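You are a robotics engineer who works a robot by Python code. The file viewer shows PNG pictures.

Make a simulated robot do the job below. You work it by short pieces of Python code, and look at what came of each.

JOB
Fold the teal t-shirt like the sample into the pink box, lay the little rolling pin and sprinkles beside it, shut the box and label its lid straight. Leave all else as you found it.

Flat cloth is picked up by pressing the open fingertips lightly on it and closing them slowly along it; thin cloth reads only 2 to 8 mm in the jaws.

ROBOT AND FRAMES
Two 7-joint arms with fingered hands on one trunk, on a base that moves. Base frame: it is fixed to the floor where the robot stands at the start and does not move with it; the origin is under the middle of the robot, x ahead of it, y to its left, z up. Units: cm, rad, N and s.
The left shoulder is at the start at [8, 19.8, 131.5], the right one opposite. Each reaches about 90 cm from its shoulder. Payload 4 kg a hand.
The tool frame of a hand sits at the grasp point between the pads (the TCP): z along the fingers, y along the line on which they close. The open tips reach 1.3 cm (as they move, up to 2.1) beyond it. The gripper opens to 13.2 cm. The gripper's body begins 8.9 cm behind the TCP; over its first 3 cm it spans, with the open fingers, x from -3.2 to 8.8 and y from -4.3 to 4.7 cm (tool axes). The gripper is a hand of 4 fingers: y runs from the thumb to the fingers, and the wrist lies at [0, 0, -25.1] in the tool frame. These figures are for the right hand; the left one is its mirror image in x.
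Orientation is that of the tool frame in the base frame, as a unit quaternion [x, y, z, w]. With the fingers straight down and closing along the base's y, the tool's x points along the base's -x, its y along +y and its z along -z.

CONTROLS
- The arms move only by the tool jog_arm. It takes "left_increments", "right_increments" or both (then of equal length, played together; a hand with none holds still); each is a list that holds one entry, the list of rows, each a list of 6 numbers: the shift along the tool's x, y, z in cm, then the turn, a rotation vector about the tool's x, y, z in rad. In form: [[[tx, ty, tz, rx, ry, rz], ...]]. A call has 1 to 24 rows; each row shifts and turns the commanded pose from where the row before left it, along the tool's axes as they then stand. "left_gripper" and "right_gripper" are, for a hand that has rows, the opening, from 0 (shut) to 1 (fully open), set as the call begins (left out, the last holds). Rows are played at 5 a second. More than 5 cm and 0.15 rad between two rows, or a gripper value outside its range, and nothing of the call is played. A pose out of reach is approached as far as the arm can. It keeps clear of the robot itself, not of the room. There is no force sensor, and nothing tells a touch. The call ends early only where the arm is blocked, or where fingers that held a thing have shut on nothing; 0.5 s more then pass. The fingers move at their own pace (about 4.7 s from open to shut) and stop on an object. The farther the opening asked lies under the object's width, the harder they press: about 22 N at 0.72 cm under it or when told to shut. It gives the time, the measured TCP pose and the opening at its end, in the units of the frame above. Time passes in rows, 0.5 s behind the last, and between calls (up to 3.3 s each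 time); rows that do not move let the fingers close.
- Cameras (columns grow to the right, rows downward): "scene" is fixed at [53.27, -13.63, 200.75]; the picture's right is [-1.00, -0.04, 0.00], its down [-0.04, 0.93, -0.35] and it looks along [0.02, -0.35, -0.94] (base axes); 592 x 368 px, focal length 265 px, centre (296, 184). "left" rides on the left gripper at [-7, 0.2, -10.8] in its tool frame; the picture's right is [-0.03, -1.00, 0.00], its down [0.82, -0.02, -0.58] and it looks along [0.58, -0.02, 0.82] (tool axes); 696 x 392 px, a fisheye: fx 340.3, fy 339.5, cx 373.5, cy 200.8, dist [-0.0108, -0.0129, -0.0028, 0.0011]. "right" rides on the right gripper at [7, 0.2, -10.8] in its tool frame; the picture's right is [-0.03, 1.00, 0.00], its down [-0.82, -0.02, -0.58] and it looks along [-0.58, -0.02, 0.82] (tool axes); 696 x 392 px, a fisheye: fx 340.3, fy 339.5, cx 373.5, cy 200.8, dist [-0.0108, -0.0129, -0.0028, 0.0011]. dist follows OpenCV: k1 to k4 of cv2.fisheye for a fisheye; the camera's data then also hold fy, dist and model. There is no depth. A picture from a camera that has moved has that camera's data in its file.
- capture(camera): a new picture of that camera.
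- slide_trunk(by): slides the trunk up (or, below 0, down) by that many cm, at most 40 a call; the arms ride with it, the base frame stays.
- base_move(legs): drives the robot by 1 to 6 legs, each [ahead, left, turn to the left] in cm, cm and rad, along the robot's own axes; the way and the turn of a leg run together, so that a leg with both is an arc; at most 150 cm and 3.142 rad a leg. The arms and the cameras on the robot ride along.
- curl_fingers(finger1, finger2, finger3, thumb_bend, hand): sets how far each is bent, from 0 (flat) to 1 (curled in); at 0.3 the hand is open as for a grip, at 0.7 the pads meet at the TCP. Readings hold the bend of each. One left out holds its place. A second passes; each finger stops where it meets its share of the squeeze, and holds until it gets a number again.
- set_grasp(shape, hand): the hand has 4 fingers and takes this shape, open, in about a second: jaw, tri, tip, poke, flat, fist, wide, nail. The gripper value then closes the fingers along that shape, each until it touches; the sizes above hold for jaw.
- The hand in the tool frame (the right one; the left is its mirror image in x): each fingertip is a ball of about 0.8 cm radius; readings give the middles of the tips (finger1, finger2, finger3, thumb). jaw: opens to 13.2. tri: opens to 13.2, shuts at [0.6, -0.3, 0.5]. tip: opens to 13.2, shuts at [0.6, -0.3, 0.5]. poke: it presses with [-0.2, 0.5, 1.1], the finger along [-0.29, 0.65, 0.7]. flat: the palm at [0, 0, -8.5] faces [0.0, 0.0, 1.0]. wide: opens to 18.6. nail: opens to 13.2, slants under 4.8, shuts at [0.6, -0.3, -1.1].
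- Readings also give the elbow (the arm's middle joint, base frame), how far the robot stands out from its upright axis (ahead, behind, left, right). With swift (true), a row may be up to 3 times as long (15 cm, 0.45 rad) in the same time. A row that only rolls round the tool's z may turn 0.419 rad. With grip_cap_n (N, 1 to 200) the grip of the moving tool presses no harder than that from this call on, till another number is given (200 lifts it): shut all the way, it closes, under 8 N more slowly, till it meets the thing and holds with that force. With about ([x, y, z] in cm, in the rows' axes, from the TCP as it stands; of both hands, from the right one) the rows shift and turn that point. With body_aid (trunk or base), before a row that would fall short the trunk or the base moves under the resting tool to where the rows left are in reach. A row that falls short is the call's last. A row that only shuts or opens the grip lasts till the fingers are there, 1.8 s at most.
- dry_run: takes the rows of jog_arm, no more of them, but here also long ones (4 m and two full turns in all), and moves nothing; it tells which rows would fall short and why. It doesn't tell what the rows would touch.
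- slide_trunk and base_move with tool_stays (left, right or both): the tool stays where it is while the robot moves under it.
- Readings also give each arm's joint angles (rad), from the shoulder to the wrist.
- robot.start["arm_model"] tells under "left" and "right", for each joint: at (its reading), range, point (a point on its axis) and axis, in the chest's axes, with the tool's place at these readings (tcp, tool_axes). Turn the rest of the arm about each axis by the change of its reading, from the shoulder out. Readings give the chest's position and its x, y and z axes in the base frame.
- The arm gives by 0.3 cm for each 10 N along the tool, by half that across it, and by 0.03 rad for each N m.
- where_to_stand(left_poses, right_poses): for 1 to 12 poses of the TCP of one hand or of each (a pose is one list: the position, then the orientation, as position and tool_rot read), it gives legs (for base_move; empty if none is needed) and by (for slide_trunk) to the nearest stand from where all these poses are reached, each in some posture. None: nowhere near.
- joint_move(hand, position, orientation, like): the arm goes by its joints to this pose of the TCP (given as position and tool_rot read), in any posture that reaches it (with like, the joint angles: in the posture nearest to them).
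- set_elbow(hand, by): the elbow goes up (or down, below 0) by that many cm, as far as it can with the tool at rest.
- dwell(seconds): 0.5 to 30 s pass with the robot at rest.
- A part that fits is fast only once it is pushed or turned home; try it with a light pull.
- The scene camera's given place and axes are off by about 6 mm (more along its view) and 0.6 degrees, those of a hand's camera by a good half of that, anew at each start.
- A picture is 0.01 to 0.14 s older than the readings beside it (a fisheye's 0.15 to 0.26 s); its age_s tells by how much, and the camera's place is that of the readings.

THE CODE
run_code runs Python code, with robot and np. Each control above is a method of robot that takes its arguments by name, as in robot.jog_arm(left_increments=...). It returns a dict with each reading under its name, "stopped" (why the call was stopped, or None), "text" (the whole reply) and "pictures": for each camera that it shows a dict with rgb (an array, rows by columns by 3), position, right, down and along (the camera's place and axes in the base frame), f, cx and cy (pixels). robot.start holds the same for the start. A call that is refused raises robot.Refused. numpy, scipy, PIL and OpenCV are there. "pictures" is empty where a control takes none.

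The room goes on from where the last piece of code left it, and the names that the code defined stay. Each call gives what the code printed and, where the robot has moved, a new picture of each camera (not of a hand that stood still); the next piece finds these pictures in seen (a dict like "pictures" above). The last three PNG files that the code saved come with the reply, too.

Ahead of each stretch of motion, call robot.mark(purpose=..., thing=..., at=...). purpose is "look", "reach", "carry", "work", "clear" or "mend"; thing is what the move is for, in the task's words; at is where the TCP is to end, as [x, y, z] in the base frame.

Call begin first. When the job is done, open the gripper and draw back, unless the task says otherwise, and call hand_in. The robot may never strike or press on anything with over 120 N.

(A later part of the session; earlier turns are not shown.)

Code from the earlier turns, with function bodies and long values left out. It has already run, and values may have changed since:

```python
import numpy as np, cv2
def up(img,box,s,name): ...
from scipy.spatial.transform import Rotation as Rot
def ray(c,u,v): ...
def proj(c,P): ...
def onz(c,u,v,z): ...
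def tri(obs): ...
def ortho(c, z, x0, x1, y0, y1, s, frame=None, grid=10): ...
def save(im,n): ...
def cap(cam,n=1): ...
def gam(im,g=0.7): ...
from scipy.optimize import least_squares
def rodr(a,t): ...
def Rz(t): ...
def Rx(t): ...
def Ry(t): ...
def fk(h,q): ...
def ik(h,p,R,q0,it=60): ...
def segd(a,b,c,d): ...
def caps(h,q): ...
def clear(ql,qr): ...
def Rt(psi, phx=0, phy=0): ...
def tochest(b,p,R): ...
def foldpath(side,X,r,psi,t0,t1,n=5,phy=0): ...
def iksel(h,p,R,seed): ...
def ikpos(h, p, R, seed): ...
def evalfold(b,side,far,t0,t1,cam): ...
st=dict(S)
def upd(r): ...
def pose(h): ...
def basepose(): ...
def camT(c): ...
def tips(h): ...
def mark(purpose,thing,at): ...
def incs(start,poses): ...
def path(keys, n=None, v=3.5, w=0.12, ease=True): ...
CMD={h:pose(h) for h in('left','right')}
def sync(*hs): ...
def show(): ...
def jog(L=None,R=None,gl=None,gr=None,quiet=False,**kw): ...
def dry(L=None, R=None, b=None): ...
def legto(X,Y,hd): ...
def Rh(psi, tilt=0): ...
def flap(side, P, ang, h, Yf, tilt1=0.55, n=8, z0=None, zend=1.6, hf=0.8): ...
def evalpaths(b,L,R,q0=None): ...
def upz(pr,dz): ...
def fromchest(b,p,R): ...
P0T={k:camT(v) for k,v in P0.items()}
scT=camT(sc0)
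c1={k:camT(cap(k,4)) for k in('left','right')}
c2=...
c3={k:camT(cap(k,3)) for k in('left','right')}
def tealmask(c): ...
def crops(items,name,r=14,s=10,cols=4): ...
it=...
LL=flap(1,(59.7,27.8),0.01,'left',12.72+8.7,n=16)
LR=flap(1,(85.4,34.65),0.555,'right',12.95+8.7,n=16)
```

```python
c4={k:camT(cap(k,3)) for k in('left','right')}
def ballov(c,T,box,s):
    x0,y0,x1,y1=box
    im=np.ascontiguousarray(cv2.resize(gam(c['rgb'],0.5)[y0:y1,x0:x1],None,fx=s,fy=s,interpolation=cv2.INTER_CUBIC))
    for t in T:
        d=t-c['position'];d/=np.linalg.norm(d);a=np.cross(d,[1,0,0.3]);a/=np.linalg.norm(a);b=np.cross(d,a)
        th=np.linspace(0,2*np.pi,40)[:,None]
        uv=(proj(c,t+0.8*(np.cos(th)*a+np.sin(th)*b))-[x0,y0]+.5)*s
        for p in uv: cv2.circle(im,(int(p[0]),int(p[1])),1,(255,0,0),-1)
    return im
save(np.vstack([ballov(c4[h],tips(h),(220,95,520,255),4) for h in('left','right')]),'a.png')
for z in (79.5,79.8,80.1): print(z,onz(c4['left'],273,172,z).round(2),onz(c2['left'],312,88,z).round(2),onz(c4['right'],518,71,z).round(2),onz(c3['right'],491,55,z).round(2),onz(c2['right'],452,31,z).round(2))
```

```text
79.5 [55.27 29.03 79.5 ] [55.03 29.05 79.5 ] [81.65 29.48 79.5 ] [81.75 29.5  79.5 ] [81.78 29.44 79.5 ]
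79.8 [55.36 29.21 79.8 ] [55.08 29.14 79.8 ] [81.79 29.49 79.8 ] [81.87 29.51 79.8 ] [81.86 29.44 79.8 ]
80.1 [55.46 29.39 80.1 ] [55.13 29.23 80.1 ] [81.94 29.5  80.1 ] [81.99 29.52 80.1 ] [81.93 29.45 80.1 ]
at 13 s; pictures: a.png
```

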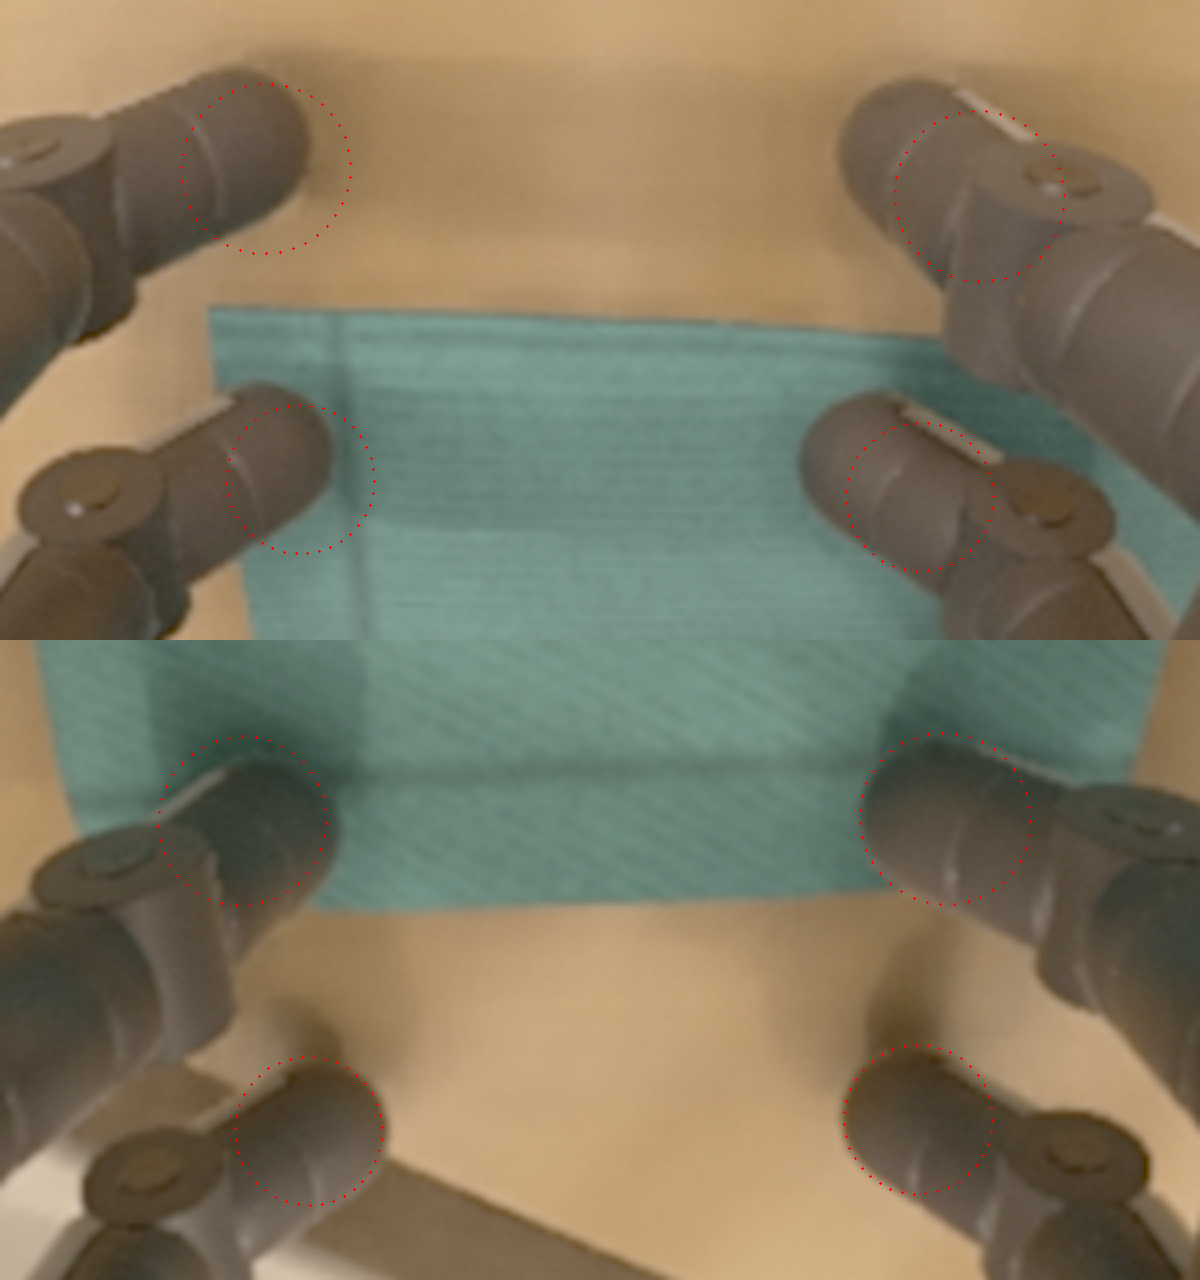

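```python
def fitball(c,u,v,dirang,r0):
    # fit circle to the tip's outline over an arc round dirang
    g=cv2.GaussianBlur(np.log(c['rgb'].astype(np.float32)+8),(0,0),0.6)
    from scipy.ndimage import map_coordinates as mc
    x=np.array([u,v,r0],float)
    for k in range(4):
        pts=[]
        for a in dirang+np.linspace(-1.15,1.15,30):
            rr=np.arange(x[2]-4,x[2]+4,.25);d=np.array([np.cos(a),np.sin(a)])
            pr=np.stack([mc(g[...,j],[x[1]+rr*d[1],x[0]+rr*d[0]],order=1) for j in range(3)],-1)
            gr=np.linalg.norm(pr[4:]-pr[:-4],axis=1);pts.append(x[:2]+rr[2+gr.argmax()]*d)
        pts=np.array(pts)
        x=least_squares(lambda x:np.r_[np.linalg.norm(pts-x[:2],axis=1)-x[2],3*(x[2]-r0)],x,loss='soft_l1',f_scale=.4).x
    return x
BALL={'left':[],'right':[]}
spec=[('left',c1['left'],7.39,[(187,134,-.9,16.5),(205,206,-.9,15.5),(543,139,-2.2,16.5),(522,211,-2.2,15.5)]),
('right',c1['right'],7.39,[(197,149,-.9,16.5),(219,218,-.9,15.5),(547,138,-2.2,16.5),(530,210,-2.2,15.5)]),
('left',c3['left'],3.28,[(278,131,-.4,19.8),(285.5,208,-.4,17.5),(449.5,134,-2.6,19.8),(437.5,210,-2.6,17.5)]),
('right',c2['right'],3.28,[(285.5,144,-.4,19.8),(299,216.5,-.4,17.5),(456,139,-2.6,19.8),(448,214.5,-2.6,17.5)])]
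ims=[]
for h,c,y,bl in spec:
    for i,(u,v,a,r0) in enumerate(bl):
        x=fitball(c,u,v,a,r0);sg=1 if h=='right' else -1
        P=np.array([sg*(1.8 if i%2==0 else -1.8),sg*(-y if i<2 else y),0.5]);BALL[h].append((P,x[:2]))
        u0,v0=int(u)-28,int(v)-28
        p=np.ascontiguousarray(cv2.resize(gam(c['rgb'],.5)[v0:v0+56,u0:u0+56],None,fx=4,fy=4,interpolation=cv2.INTER_CUBIC))
        cv2.circle(p,(int((x[0]-u0+.5)*4),int((x[1]-v0+.5)*4)),int(x[2]*4),(255,0,0),1);ims.append(p)
save(np.vstack([np.hstack(ims[i:i+4]) for i in range(0,16,4)]),'a.png')
# told mount in the tool frame
MT={}
for h in('left','right'):
    p,R=pose(h);c=c4[h]
    MT[h]=(R.T@(c['position']-p),R.T@np.array([c['right'],c['down'],c['along']]).T);print(MT[h])
def corr(c,x):
    c=dict(c);M=np.array([c['right'],c['down'],c['along']]).T
    c['position']=c['position']+M@x[:3];M=M@Rot.from_rotvec(x[3:6]).as_matrix()
    c['right'],c['down'],c['along']=M.T;return c
def toolcam(h):
    c=dict(c4[h]);c['position']=MT[h][0];c['right'],c['down'],c['along']=MT[h][1].T;return c
def T_(h,c,u,v): return (h,c,u,v)
TR=[[('left',c2['left'],312,88),('right',c2['right'],627,180),('right',c3['right'],672.3,233),('left',c4['left'],272,171.3)],
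[('left',c2['left'],665.5,37),('right',c2['right'],310.7,82.3)],
[('left',c2['left'],596,70),('right',c2['right'],444.8,78.6)],
[('left',c2['left'],599,107.8),('right',c2['right'],452,30.5),('right',c3['right'],490.5,54.5),('left',c3['left'],660.5,154.6)],
[('left',P0T['left'],400+897/4-.5,435/4-.5),('left',c1['left'],442,345.5),('left',c2['left'],334.5,328.5),('scene',scT,120+905/5-.5,140+598/5-.5)]]
for k,(X,Y) in zip((0,1,2,3),[(57,27.9),(90.5,37.1),(81.7,31.5),(83,27.8)]):
    TR[k].append(('scene',scT,*proj(scT,np.array([X,Y,78.5]))))
def ba(TR):
    X0=np.array([tri([o[1:] for o in t])[0] for t in TR]);idx={'left':0,'right':6,'scene':12}
    def f(x):
        r=[x[:18]/np.r_[[.35]*3,[.006]*3,[.35]*3,[.006]*3,[.6,.6,1.],[.0105]*3]]
        for h in BALL:
            c=corr(toolcam(h),x[idx[h]:idx[h]+6])
            for P,uv in BALL[h]: r.append((proj(c,P)-uv)/1.0)
        for t,P in zip(TR,x[18:].reshape(-1,3)):
            for h,c,u,v in t: r.append((proj(corr(c,x[idx[h]:idx[h]+6]),P)-[u,v])/(0.5 if h=='scene' else 1.2))
        return np.concatenate(r)
    s=least_squares(f,np.r_[np.zeros(18),X0.ravel()],loss='soft_l1')
    print(np.round(s.fun[18:],1));return {h:s.x[i:i+6] for h,i in idx.items()},s.x[18:].reshape(-1,3)
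CAL,PT=ba(TR);print({k:v.round(4) for k,v in CAL.items()});print(PT.round(2))
```

```text
(array([ -7.03730144,   0.18918578, -10.7960547 ]), array([[-0.02590085,  0.81655376,  0.57653259],
       [-0.99968723, -0.021734  , -0.01414587],
       [ 0.00100134, -0.57683727,  0.81695151]]))
(array([  6.97969553,   0.25789243, -10.78636369]), array([[-2.50089251e-02, -8.15470357e-01, -5.78250470e-01],
       [ 9.99734788e-01, -2.07316041e-02, -1.39205342e-02],
       [-6.61172638e-04, -5.78470420e-01,  8.15733089e-01]]))
[-0.3  0.8 -0.1 -1.   0.4  1.8 -0.  -0.2 -0.1  0.1  0.1 -0.9  0.3  0.3
 -0.1 -0.6 -1.2  0.8 -0.5 -0.5  1.3  1.9  0.8 -0.3  1.1  0.2  0.4 -2.2
 -0.7  0.7 -1.2 -1.   1.2 -0.5 -0.2  0.2 -0.3 -0.4 -0.6  0.5  0.2  0.1
 -0.2  0.2 -0.1  0.2 -0.2 -0.2  0.1  0.2 -0.2  0.   0.6  0.3  0.7 -0.1
 -0.   0.5  0.6 -0.7 -0.4 -0.4 -0.9  0.2 -0.7 -0.2 -0.   1.   0.5  0.
  0.3 -0.5]
{'left': array([ 0.3986,  0.3716, -0.2574, -0.0005,  0.0042,  0.0034]), 'right': array([ 0.088 ,  0.0589, -0.5633,  0.0029, -0.0067,  0.0028]), 'scene': array([ 1.588e-01, -4.110e-02, -2.469e+00, -3.700e-03,  6.000e-04,
       -8.900e-03])}
[[55.72 29.01 80.11]
 [89.37 38.45 80.24]
 [80.38 32.76 80.36]
 [82.04 29.19 80.22]
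 [55.83 -4.16 80.14]]
at 13 s; pictures: a.png
```

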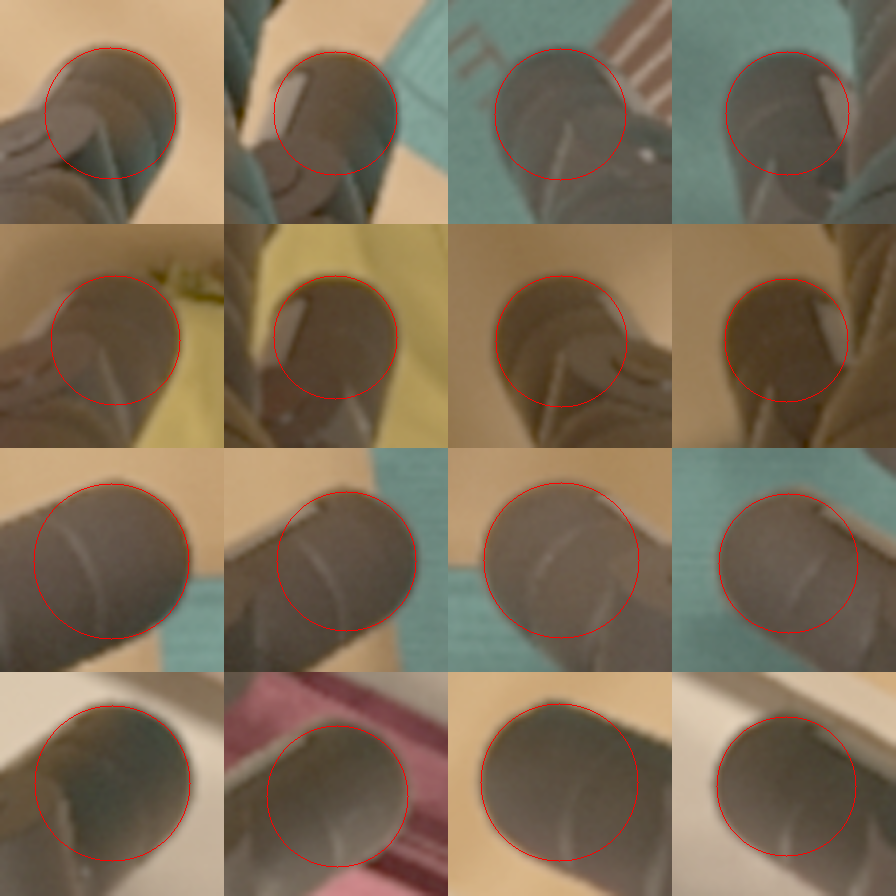

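```python
ZT=80.0
def capc(k,n=3): return corr(camT(cap(k,n)),CAL[k])
def sh(pr,d): return (pr[0]+np.array(d,float),pr[1])
L=[sh(CMD['left'],(min(1,(i+1)/9)*2.2,0,0.45)) for i in range(11)]
R=[sh(CMD['right'],(0,0,0.45)) for i in range(11)]
mark('work','teal t-shirt',R[-1][0])
r=jog(L,R,gl=0,gr=0)
print(st['left_fingertips'],st['right_fingertips'])
```

```text
left [62.01 29.66 81.61] err [0.13 0.06 0.46] [ 0.003 -0.002  0.003] open 0.0 q [-0.3  -0.37  1.25  1.06  2.15  2.5  -1.44]
right [84.52 36.2  81.63] err [0.07 0.02 0.48] [ 0.001 -0.009  0.004] open 0.0 q [-0.3   0.91  0.23  0.48  2.48  1.98 -0.16]
t 15.8 base [ 34.95  -7.52   0.75 122.92] stopped None
[[-1.79, 0.66, 0.69], [1.77, 1.38, 0.56], [1.75, -0.61, 0.64], [-1.76, -0.41, 0.72]] [[1.77, 1.56, 0.68], [-1.78, 0.57, 0.68], [-1.85, -0.64, 0.73], [1.86, -0.32, 0.67]]
at 16 s; pictures: scene, right, left
```

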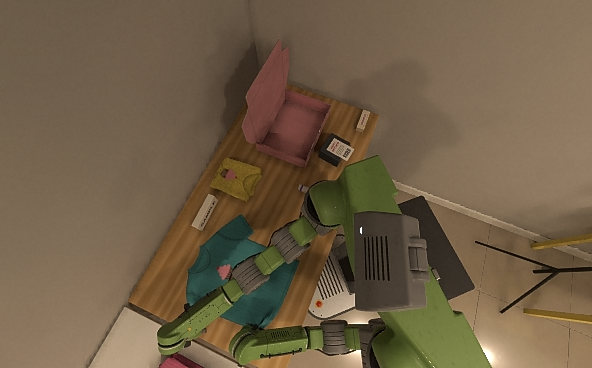

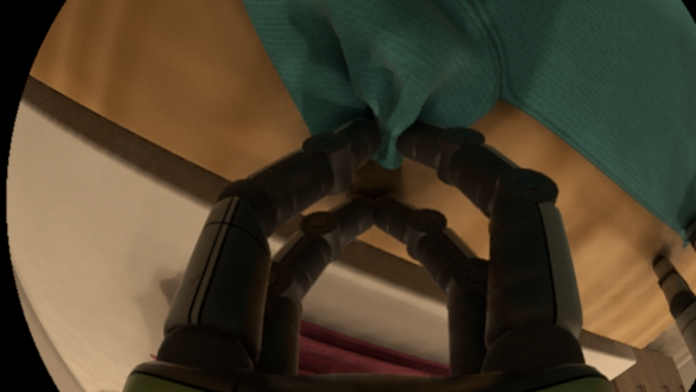

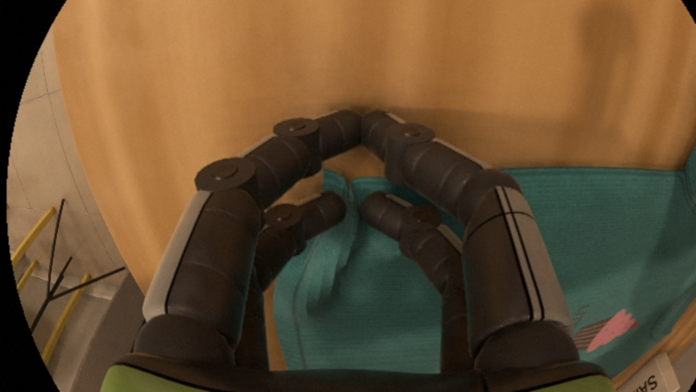

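```python
scC=corr(scT,CAL['scene'])
c5={k:capc(k) for k in('left','right')}
save(np.vstack([cv2.resize(gam(c5[h]['rgb'],.55)[y:y+170,230:530],None,fx=3.5,fy=3.5,interpolation=cv2.INTER_CUBIC) for h,y in(('left',130),('right',20))]),'a.png')
save(np.hstack([gam(ortho(scC,81.2,85,115,-42,-12,20,grid=2)),gam(ortho(corr(c1['right'],CAL['right']),81.2,85,115,-42,-12,20,grid=2))]),'b.png')
def flap2(side,h,ang,Yf,Xend,tilt1=0.55,n=18,zend=0.8,hf=0.85):
    p,R=CMD[h];P=p+R@np.array([side*1.8,0,0.5]);P[2]=ZT+1.0
    out=[];r=side*(P[1]-Yf)
    for s in np.arange(1,n+1)/n:
        s=0.5*s+0.5*(3*s*s-2*s**3)
        a=np.pi*s
        R=Rh(np.pi/2+ang*np.cos(a),-side*tilt1*s)
        pin=np.array([P[0]+(Xend-P[0])*s,Yf+side*r*np.cos(a),P[2]+hf*r*np.sin(a)+zend*s])
        out.append((pin-R@np.array([side*1.8,0,0.5]),R))
    return out
L=flap2(1,'left',0.01,21.45,61.6);R=flap2(1,'right',0.555,21.7,85.6)
print(L[-1][0],R[-1][0],np.abs(np.array(incs(CMD['right'],R))).max(0))
r=dry(L,R)
```

```text
[61.61273179 16.37313687 83.16709927] [86.27090449  9.83209369 83.16709927] [2.77758365 0.7448828  1.85403509 0.03667235 0.03805453 0.11593535]
every row is in reach
at 20 s; pictures: scene, a.png, b.png
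```

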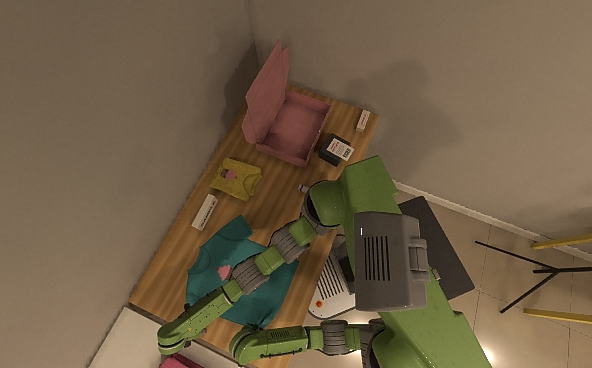

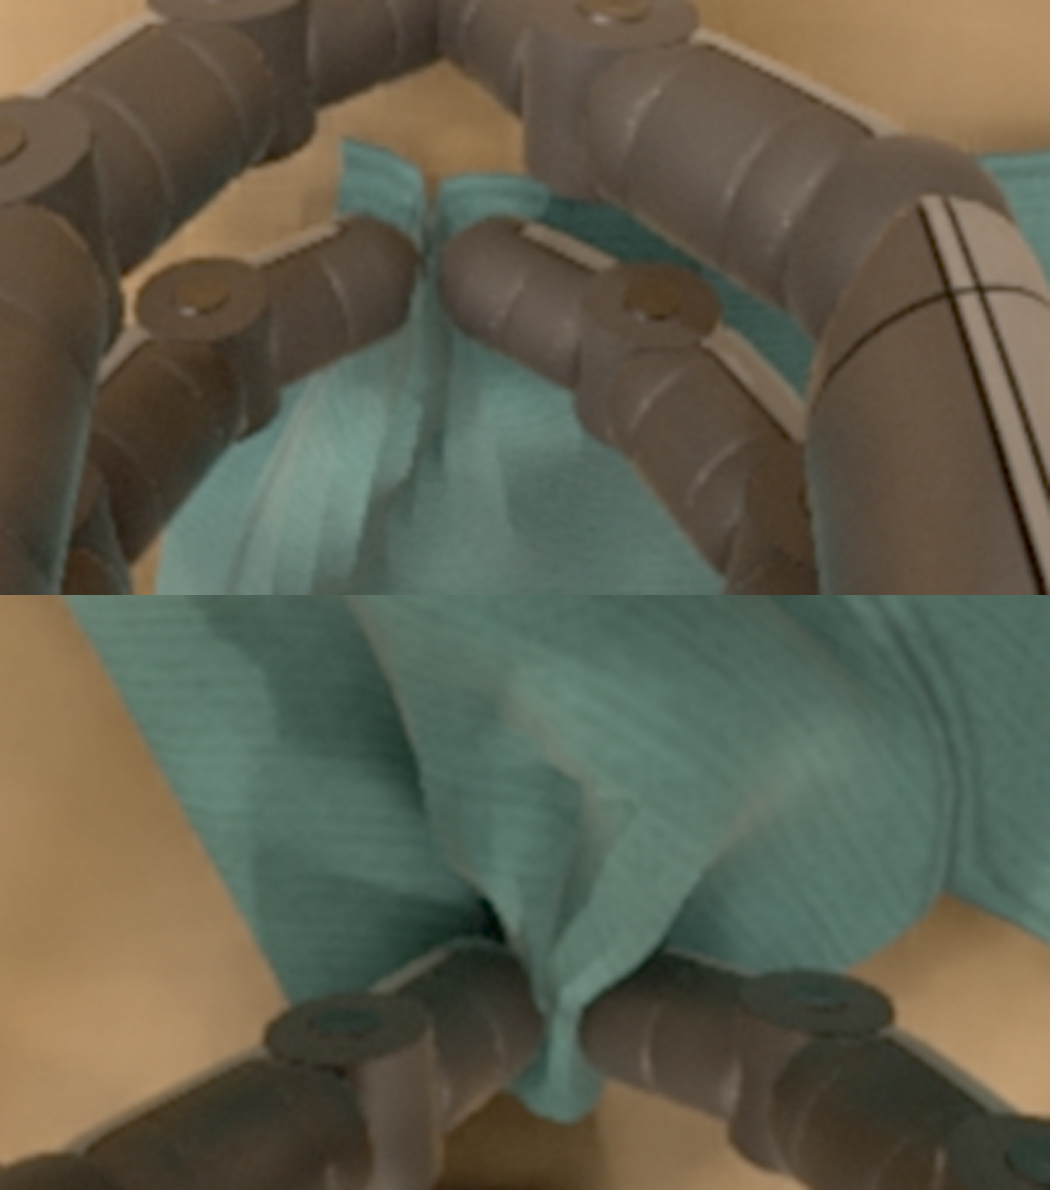

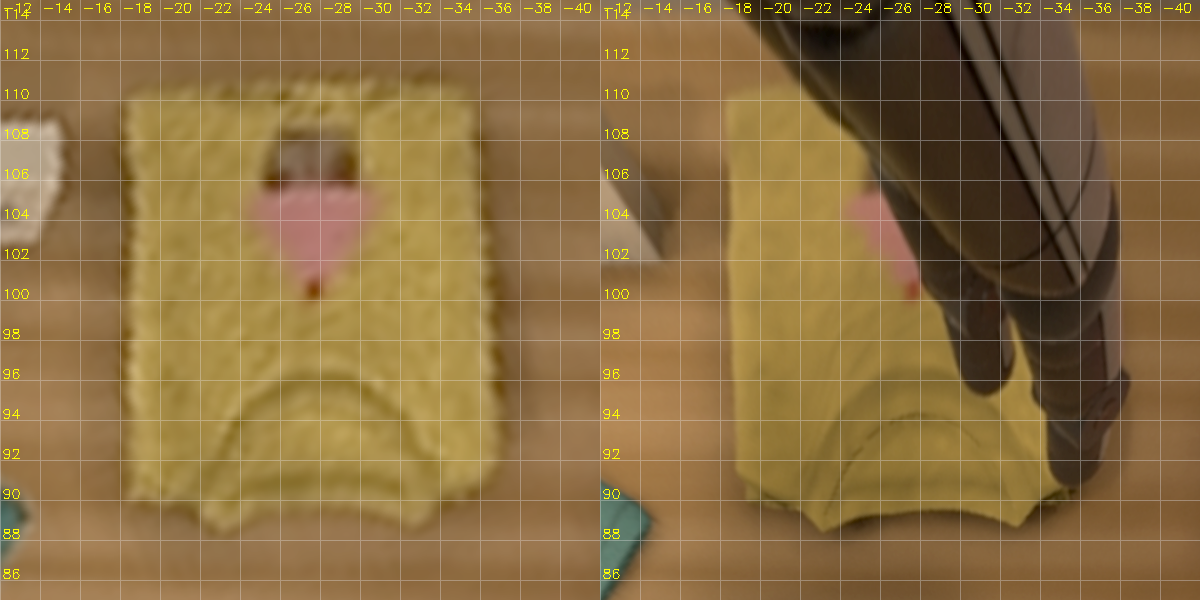

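```python
L=flap2(1,'left',0.01,21.7,61.6);R=flap2(1,'right',0.555,21.9,85.6)
mark('work','teal t-shirt',R[-1][0])
r=jog(L,R)
print(st['left_fingertips'],st['right_fingertips'])
c6={k:capc(k) for k in('left','right','scene')}
save(np.hstack([gam(ortho(c6[k],80.5,50,105,-5,35,10,grid=5)) for k in('scene','left','right')]),'a.png')
```

```text
left [61.74 16.86 83.16] err [ 0.13 -0.02 -0.01] [ 0.    -0.001  0.006] open 0.0 q [-1.   -0.55  1.31  1.12  1.54  2.55 -0.98]
right [86.39 10.22 83.25] err [ 0.12 -0.01  0.08] [-0.005 -0.002 -0.003] open 0.0 q [ 0.2  -0.35  0.59  1.89  2.72  1.98  0.53]
t 24.7 base [ 34.95  -7.52   0.75 122.91] stopped None
[[-1.7, 0.59, 0.68], [1.81, 1.13, 0.5], [1.75, -0.39, 0.5], [-1.84, -0.25, 0.67]] [[1.7, 1.48, 0.53], [-1.82, 0.54, 0.75], [-1.87, -0.36, 0.69], [1.78, -0.14, 0.67]]
at 26 s; pictures: scene, right, left, a.png
```

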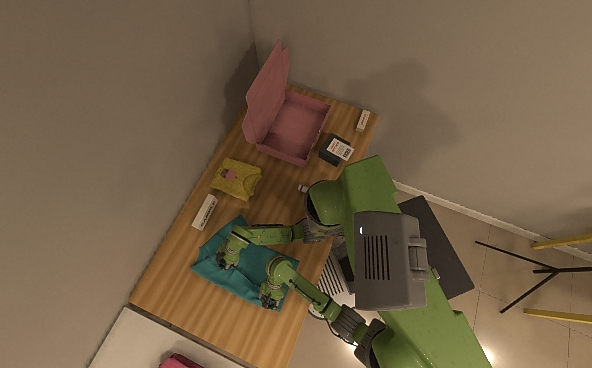

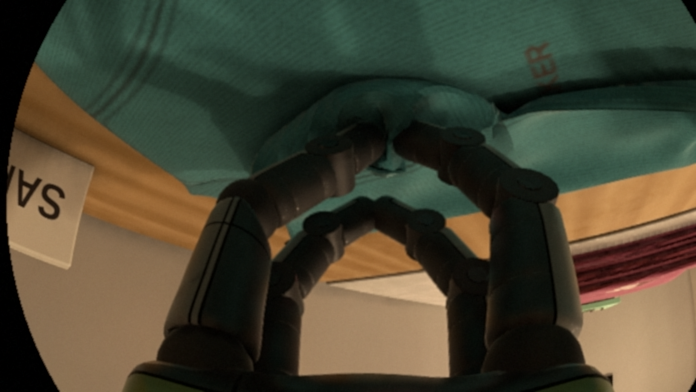

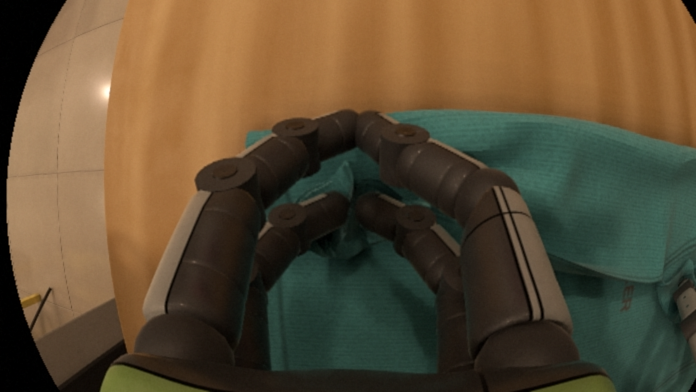

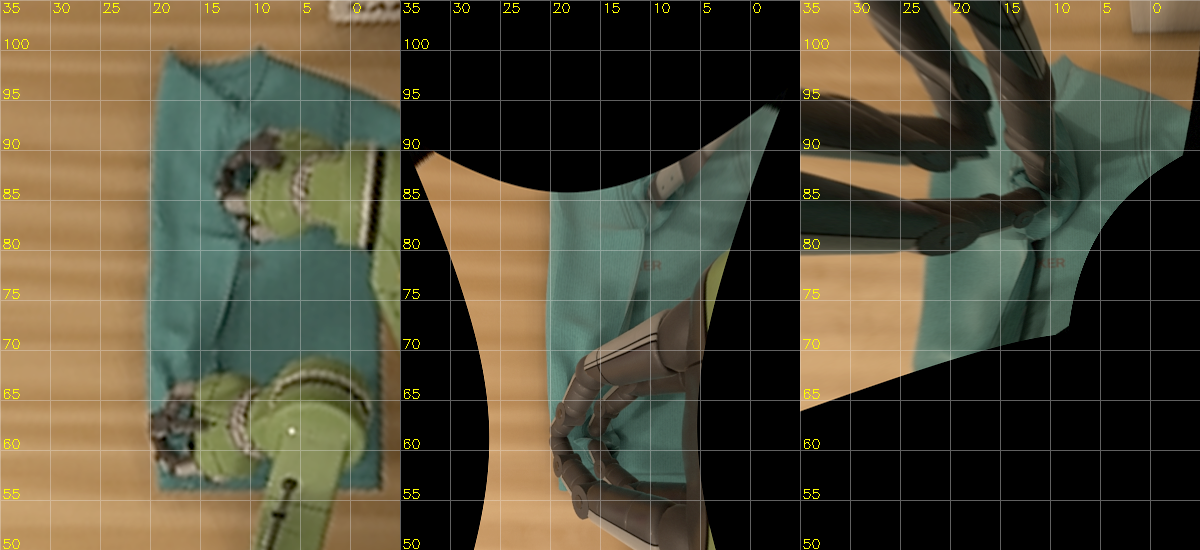

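```python
up(gam(c6['right']['rgb'],.55),(150,20,620,270),2.6,'a.png')
up(gam(c6['left']['rgb'],.55),(200,80,696,330),2.5,'b.png')
c5s=corr(camT(seen['scene']),CAL['scene'])
save(np.hstack([gam(ortho(c,80.3,50,105,-18,42,10,grid=5)) for c in(scC,c6['scene'])]),'c.png')
```

```text
at 26 s; pictures: a.png, b.png, c.png
```

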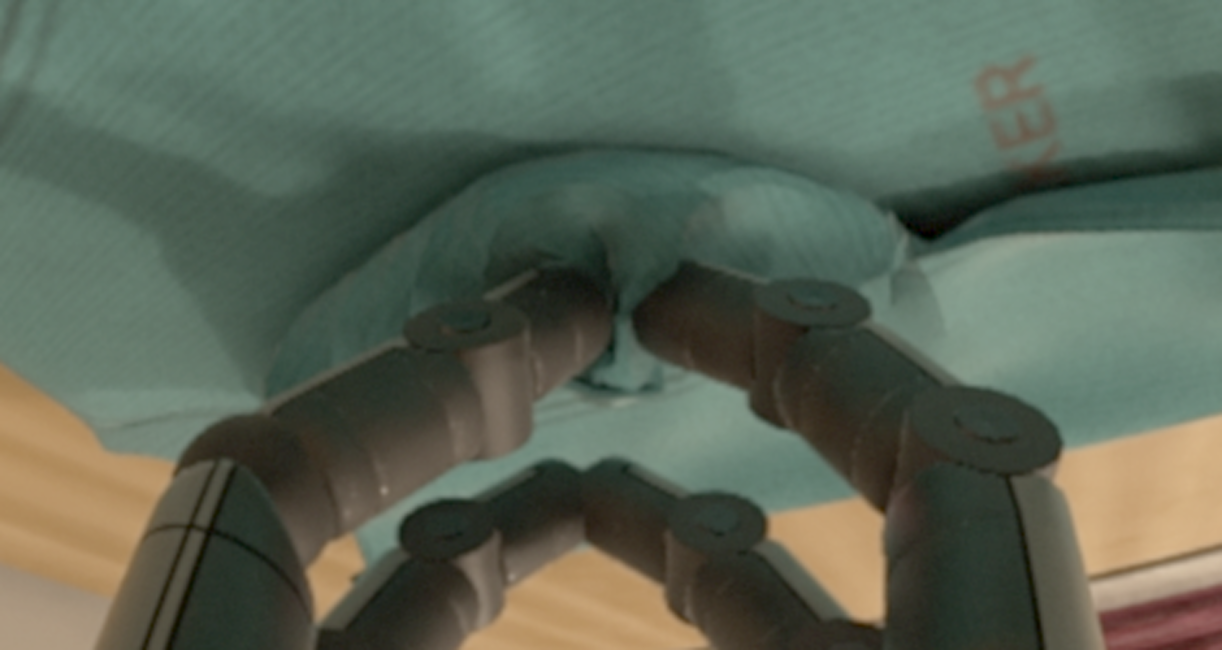

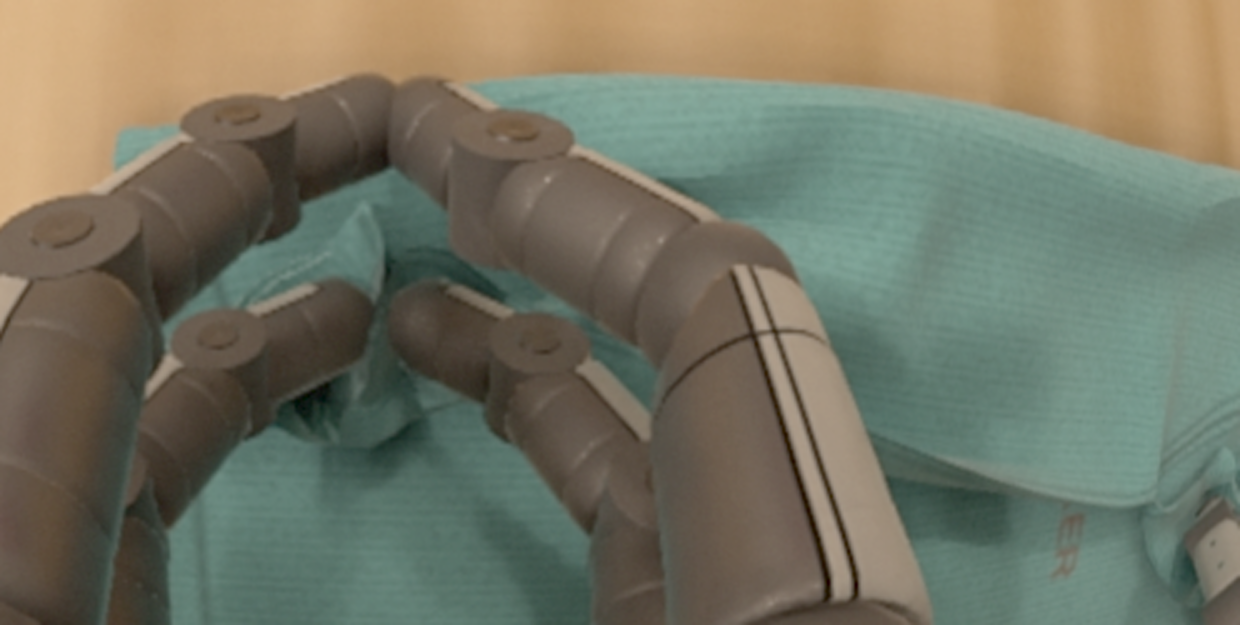

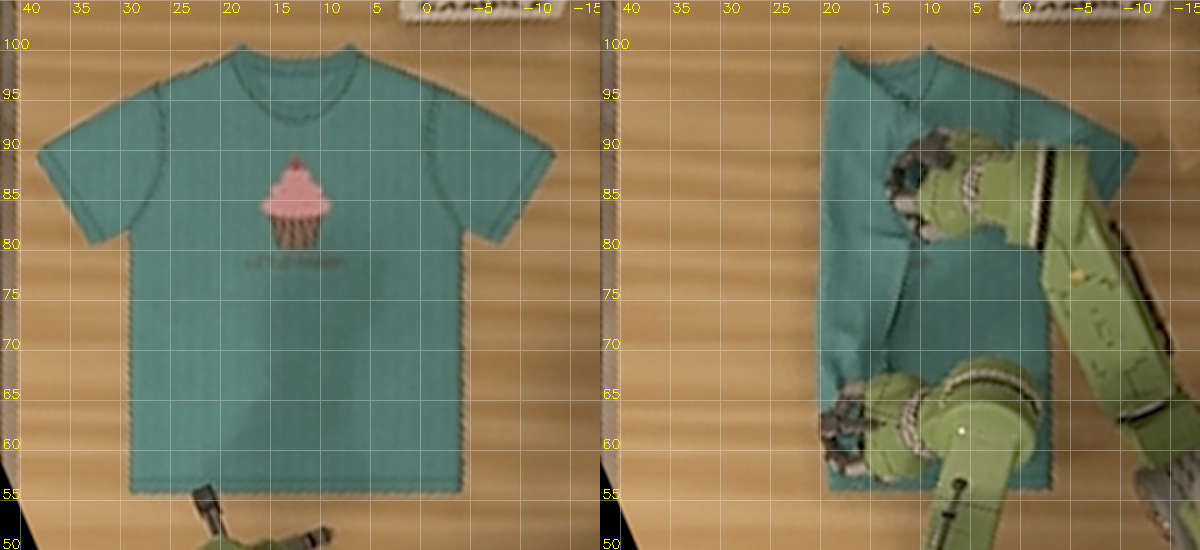

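```python
def pinpose(side,pin,ang,tilt):
    R=Rh(np.pi/2+ang,-side*tilt);return (np.array(pin,float)-R@np.array([side*1.8,0,0.5]),R)
L=path([CMD['left'],pinpose(1,(61.7,18,85.2),0,0.4),pinpose(1,(61.7,21.5,86.8),0,0.3),pinpose(1,(61.7,24.3,84.8),0,0.3)],n=14)
R=path([CMD['right'],pinpose(1,(86.3,14,88.5),-0.3,0.4),pinpose(1,(87,21,92.8),0,0.3),pinpose(1,(87.3,25.5,90),0.1,0.3)],n=14)
r=dry(L,R)
if 'every row' in r['text']:
    mark('mend','teal t-shirt',R[-1][0])
    r=jog(L,R)
    c7={k:capc(k) for k in('left','right','scene')}
    save(np.hstack([gam(ortho(c7[k],80.3,50,105,-5,35,10,grid=5)) for k in('scene','left','right')]),'a.png')
```

```text
every row is in reach
left [61.72 25.91 85.79] err [ 0.02  0.04 -0.02] [ 0.003 -0.002  0.004] open 0.0 q [-0.58 -0.56  1.39  1.18  1.82  2.52 -1.3 ]
right [87.15 27.05 91.08] err [ 0.01 -0.01  0.07] [-0.002 -0.008  0.003] open 0.0 q [-0.07  0.3   0.77  1.06  2.4   2.48 -0.14]
t 31.5 base [ 34.95  -7.52   0.75 122.91] stopped None
at 33 s; pictures: scene, right, left, a.png
```

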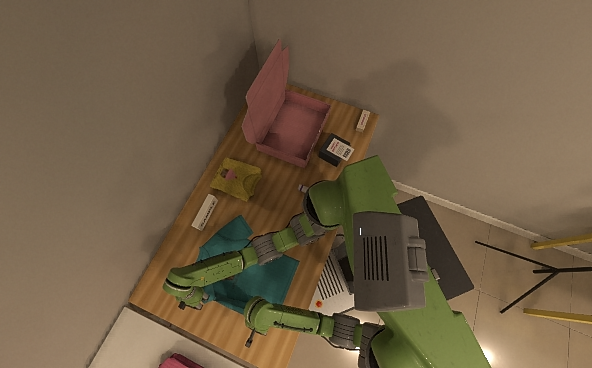

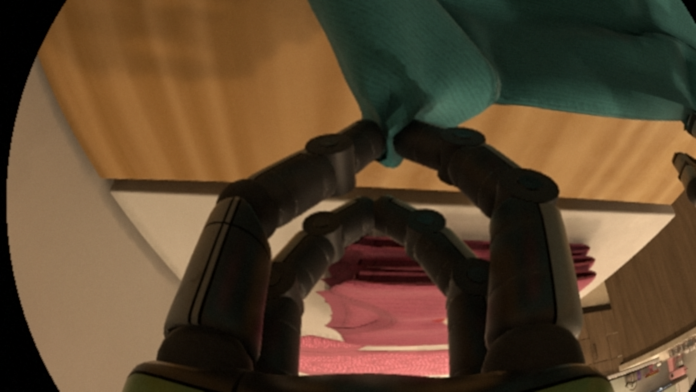

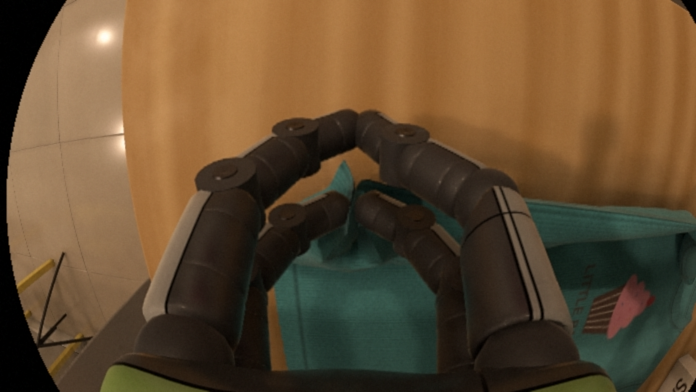

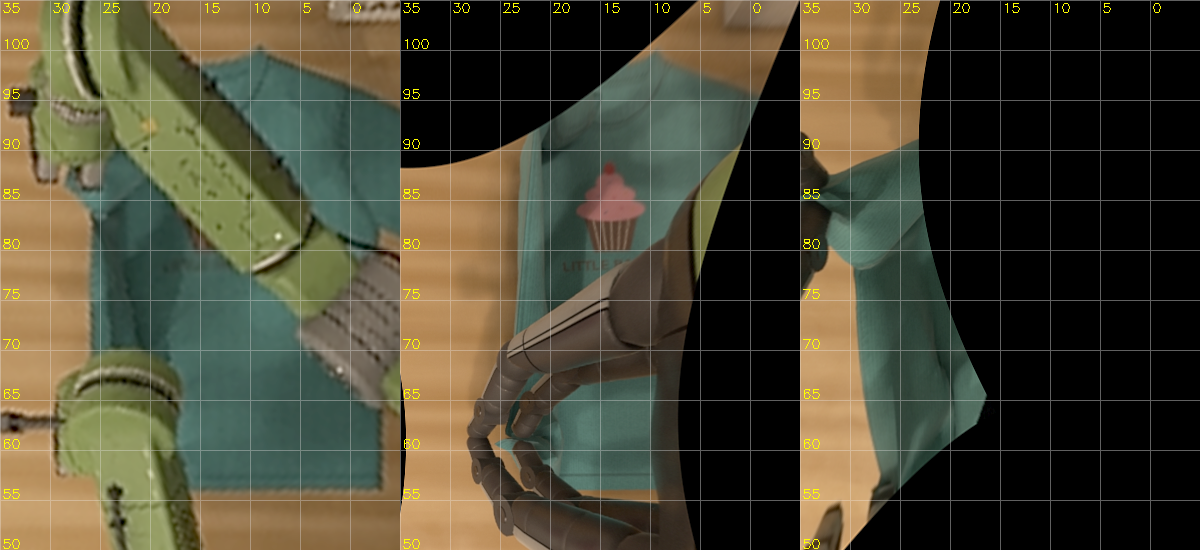

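```python
L=path([CMD['left'],pinpose(1,(61.6,21.6,84.0),0,0.55),pinpose(1,(61.5,19.0,82.8),0,0.85)],n=10)
R=path([CMD['right'],pinpose(1,(87.3,20,87.5),-0.2,0.65),pinpose(1,(87.3,15.3,84.2),-0.45,0.95)],n=10)
r=dry(L,R);print(evalpaths(basepose(),L,R)[:3])
if 'every row' in r['text']:
    mark('work','teal t-shirt',R[-1][0])
    r=jog(L,R)
    c7={k:capc(k) for k in('left','right','scene')}
    save(np.hstack([gam(ortho(c7[k],80.5,50,105,-5,35,10,grid=5)) for k in('scene','left','right')]),'a.png')
```

```text
right hand would fall short: row 7, 8, 9 (row 7: joint 5 at its end (1 is at the shoulder); short by 1.7 cm and 0.105 rad; another posture of the arm reaches the last pose; with body_aid the robot looks for a place from which the rows are in reach)
(np.float64(0.01), np.float64(4.23), np.float64(-0.5))
at 35 s; pictures: scene
```

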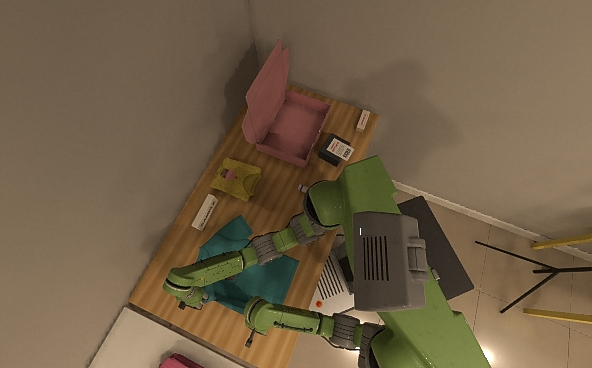

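```python
for tr,an in((0.75,-0.5),(0.7,-0.55),(0.62,-0.55)):
    L=path([CMD['left'],pinpose(1,(61.6,21.6,84.0),0,0.55),pinpose(1,(61.5,19.0,82.8),0,0.8)],n=10)
    R=path([CMD['right'],pinpose(1,(87.3,20,87.5),-0.25,0.52),pinpose(1,(87.3,15.3,84.2),an,tr)],n=10)
    r=dry(L,R);e=evalpaths(basepose(),L,R);print(e[:3],e[3]['right'].round(2))
    if 'every row' in r['text']: break
if 'every row' in r['text']:
    mark('work','teal t-shirt',R[-1][0])
    r=jog(L,R)
    c7={k:capc(k) for k in('left','right','scene')}
    save(np.hstack([gam(ortho(c7[k],80.5,50,105,-5,35,10,grid=5)) for k in('scene','left','right')]),'a.png')
```

```text
every row is in reach
(np.float64(0.01), np.float64(0.52), np.float64(1.6)) [ 0.12  0.13 -0.21  2.29  2.83  1.85  0.63]
left [61.58 19.99 84.33] err [ 0.08  0.09 -0.11] [ 0.004 -0.001  0.006] open 0.0 q [-1.05 -0.54  1.29  1.04  1.32  2.51 -0.95]
right [87.79 16.21 85.94] err [0.03 0.05 0.15] [-0.008 -0.005 -0.002] open 0.0 q [ 0.14 -0.13  0.27  2.04  2.88  1.79  0.64]
t 41.4 base [ 34.95  -7.52   0.75 122.91] stopped None
at 43 s; pictures: scene, right, left, a.png
```

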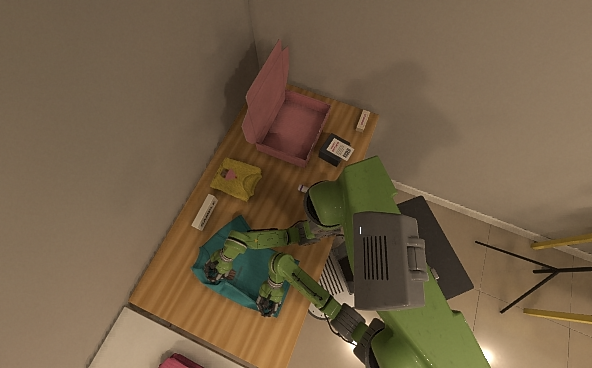

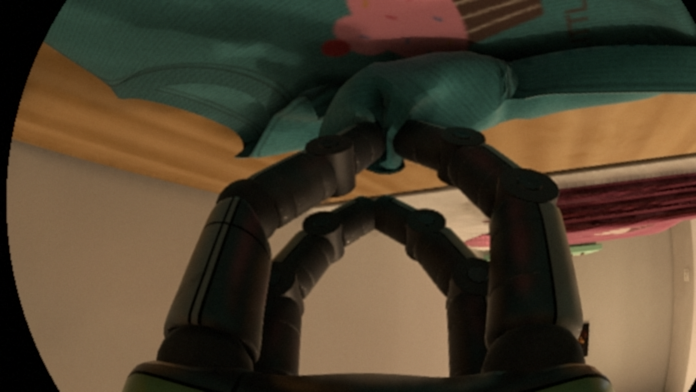

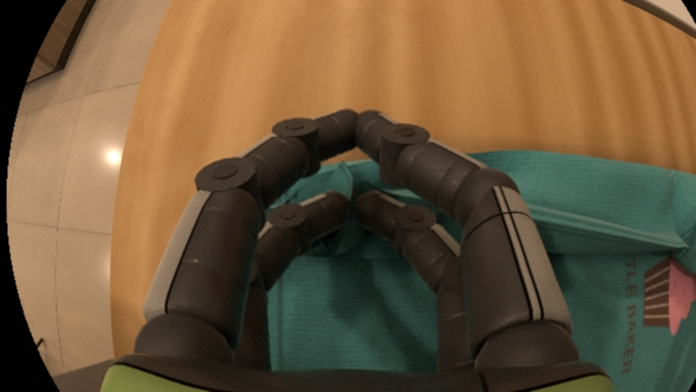

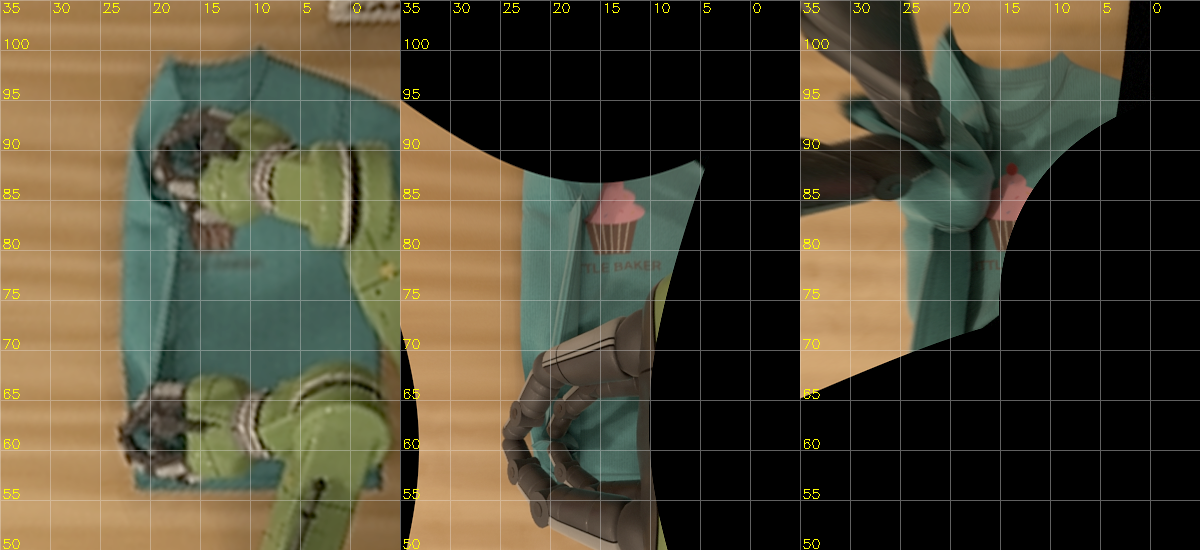

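```python
def relpath(h,d,n=10):
    out=[]
    for i in range(n):
        s=np.clip((i-1)/(n-2),0,1);s=3*s*s-2*s**3
        out.append(sh(CMD[h],np.array(d)*s))
    return out
L=relpath('left',(-0.8,-3.5,0.3));R=relpath('right',(0,-4.5,0.3))
r=dry(L,R)
mark('clear','teal t-shirt',R[-1][0])
r=jog(L,R,gl=4.5/13.2,gr=4.5/13.2)
c8={k:capc(k) for k in('left','right','scene')}
save(np.hstack([gam(ortho(c8[k],80.5,50,105,-5,35,10,grid=5)) for k in('scene','left','right')]),'a.png')
```

```text
right hand would fall short: row 7, 9 (row 7: joint 5 at its end (1 is at the shoulder); short by 0.4 cm and 0.0 rad; another posture of the arm reaches the last pose; with body_aid the robot looks for a place from which the rows are in reach)
time: 48.4
left_position: [64.43, -2.67, 84.4]
left_tool_rot: [-0.53, 0.752, 0.226, 0.32]
left_opening: 4.61
left_shape: jaw
left_bend: [0.56, 0.56, 0.56, 0.56]
left_fingertips: [[-1.79, 3.03, 0.55], [1.84, 3.13, 0.42], [1.81, -3.06, 0.47], [-1.77, -3.14, 0.5]]
left_joint angles: [-1.061, -0.546, 1.318, 1.025, 1.293, 2.543, -0.965]
left_elbow: [34.0, -1.1, 98.6]
right_position: [87.99, -14.99, 86.01]
right_tool_rot: [-0.33, 0.871, 0.125, 0.342]
right_opening: 4.58
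right_shape: jaw
right_bend: [0.56, 0.56, 0.56, 0.56]
right_fingertips: [[1.72, 3.06, 0.5], [-1.83, 3.1, 0.47], [-1.73, -3.08, 0.48], [1.93, -3.03, 0.54]]
right_joint angles: [0.148, -0.127, 0.271, 2.049, 2.873, 1.815, 0.625]
right_elbow: [48.9, -33.0, 89.7]
right hand out of reach, approached as far as the arm can: row 4 (row 4: joint 5 at its end (1 is at the shoulder); short by 0.5 cm and 0.0 rad)
left joints allow a turn about the tool's z of: [2.269, -4.363]
right joints allow a turn about the tool's z of: [2.269, -3.491]
trunk travel left (down, up): [-63.4, 20.6]
robot x, y, heading: [30.29, -18.99, 0.4]
stands out: [59.0, 28.0, 36.0, 30.0]
chest position: [30.22, -19.09, 122.46]
chest axes: [[0.9178, 0.3971, -0.0012], [-0.3971, 0.9178, 0.0007], [0.0014, -0.0001, 1.0]]
left [61.48 19.46 84.4 ] err [ 0.78  3.07 -0.34] [0.005 0.001 0.005] open 4.61 q [-1.06 -0.55  1.32  1.02  1.29  2.54 -0.96]
right [87.83 15.91 86.01] err [ 0.06  4.26 -0.08] [-0.008 -0.005 -0.002] open 4.58 q [ 0.15 -0.13  0.27  2.05  2.87  1.82  0.62]
t 48.4 base [ 34.95  -7.52   0.75 122.46] stopped None
at 49 s; pictures: scene, right, left, a.png
```

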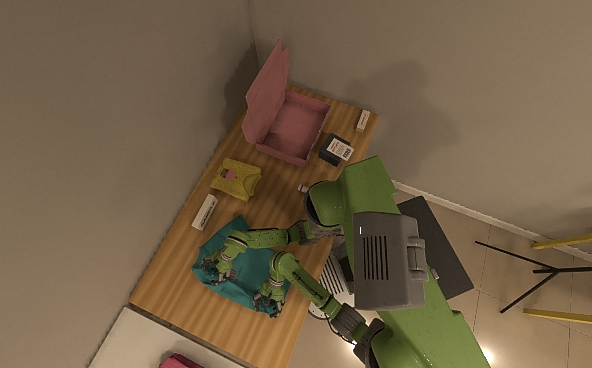

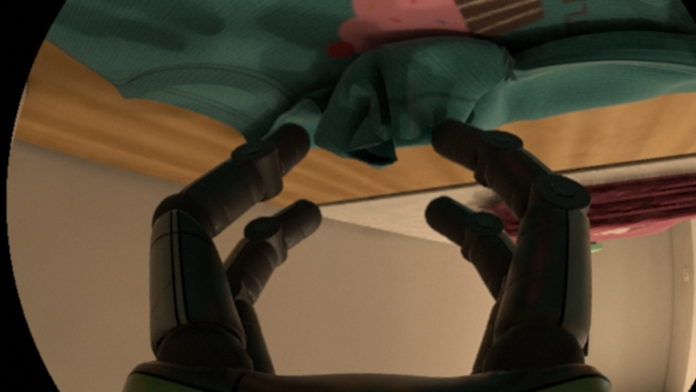

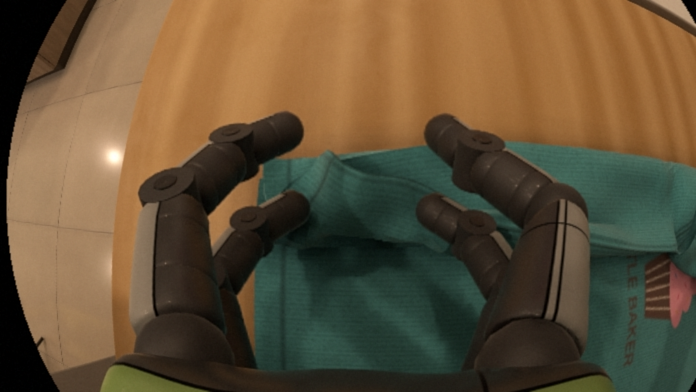

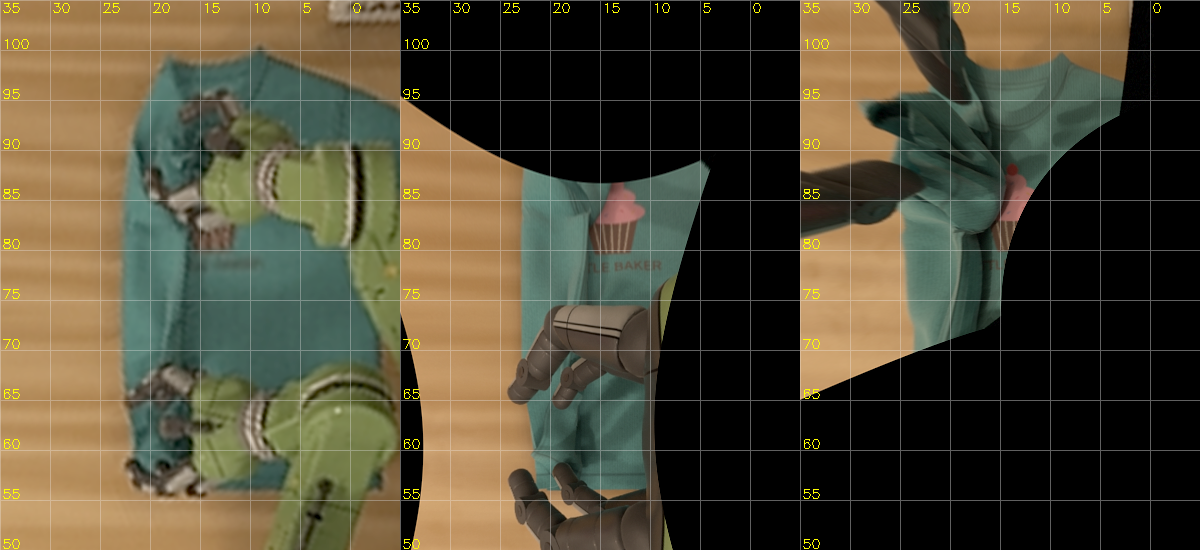

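```python
sync()
up(gam(c8['right']['rgb'],.5),(200,0,620,220),3,'a.png')
up(gam(c8['left']['rgb'],.5),(220,110,696,330),2.6,'b.png')
print(tips('left').round(1),tips('right').round(1))
```

```text
[[58.4 21.1 85.3]
 [58.4 18.5 82.8]
 [64.5 18.6 82.8]
 [64.6 21.1 85.3]] [[84.7 16.6 84.5]
 [85.9 18.9 86.9]
 [91.3 15.8 86.9]
 [90.  13.5 84.3]]
at 49 s; pictures: a.png, b.png
```

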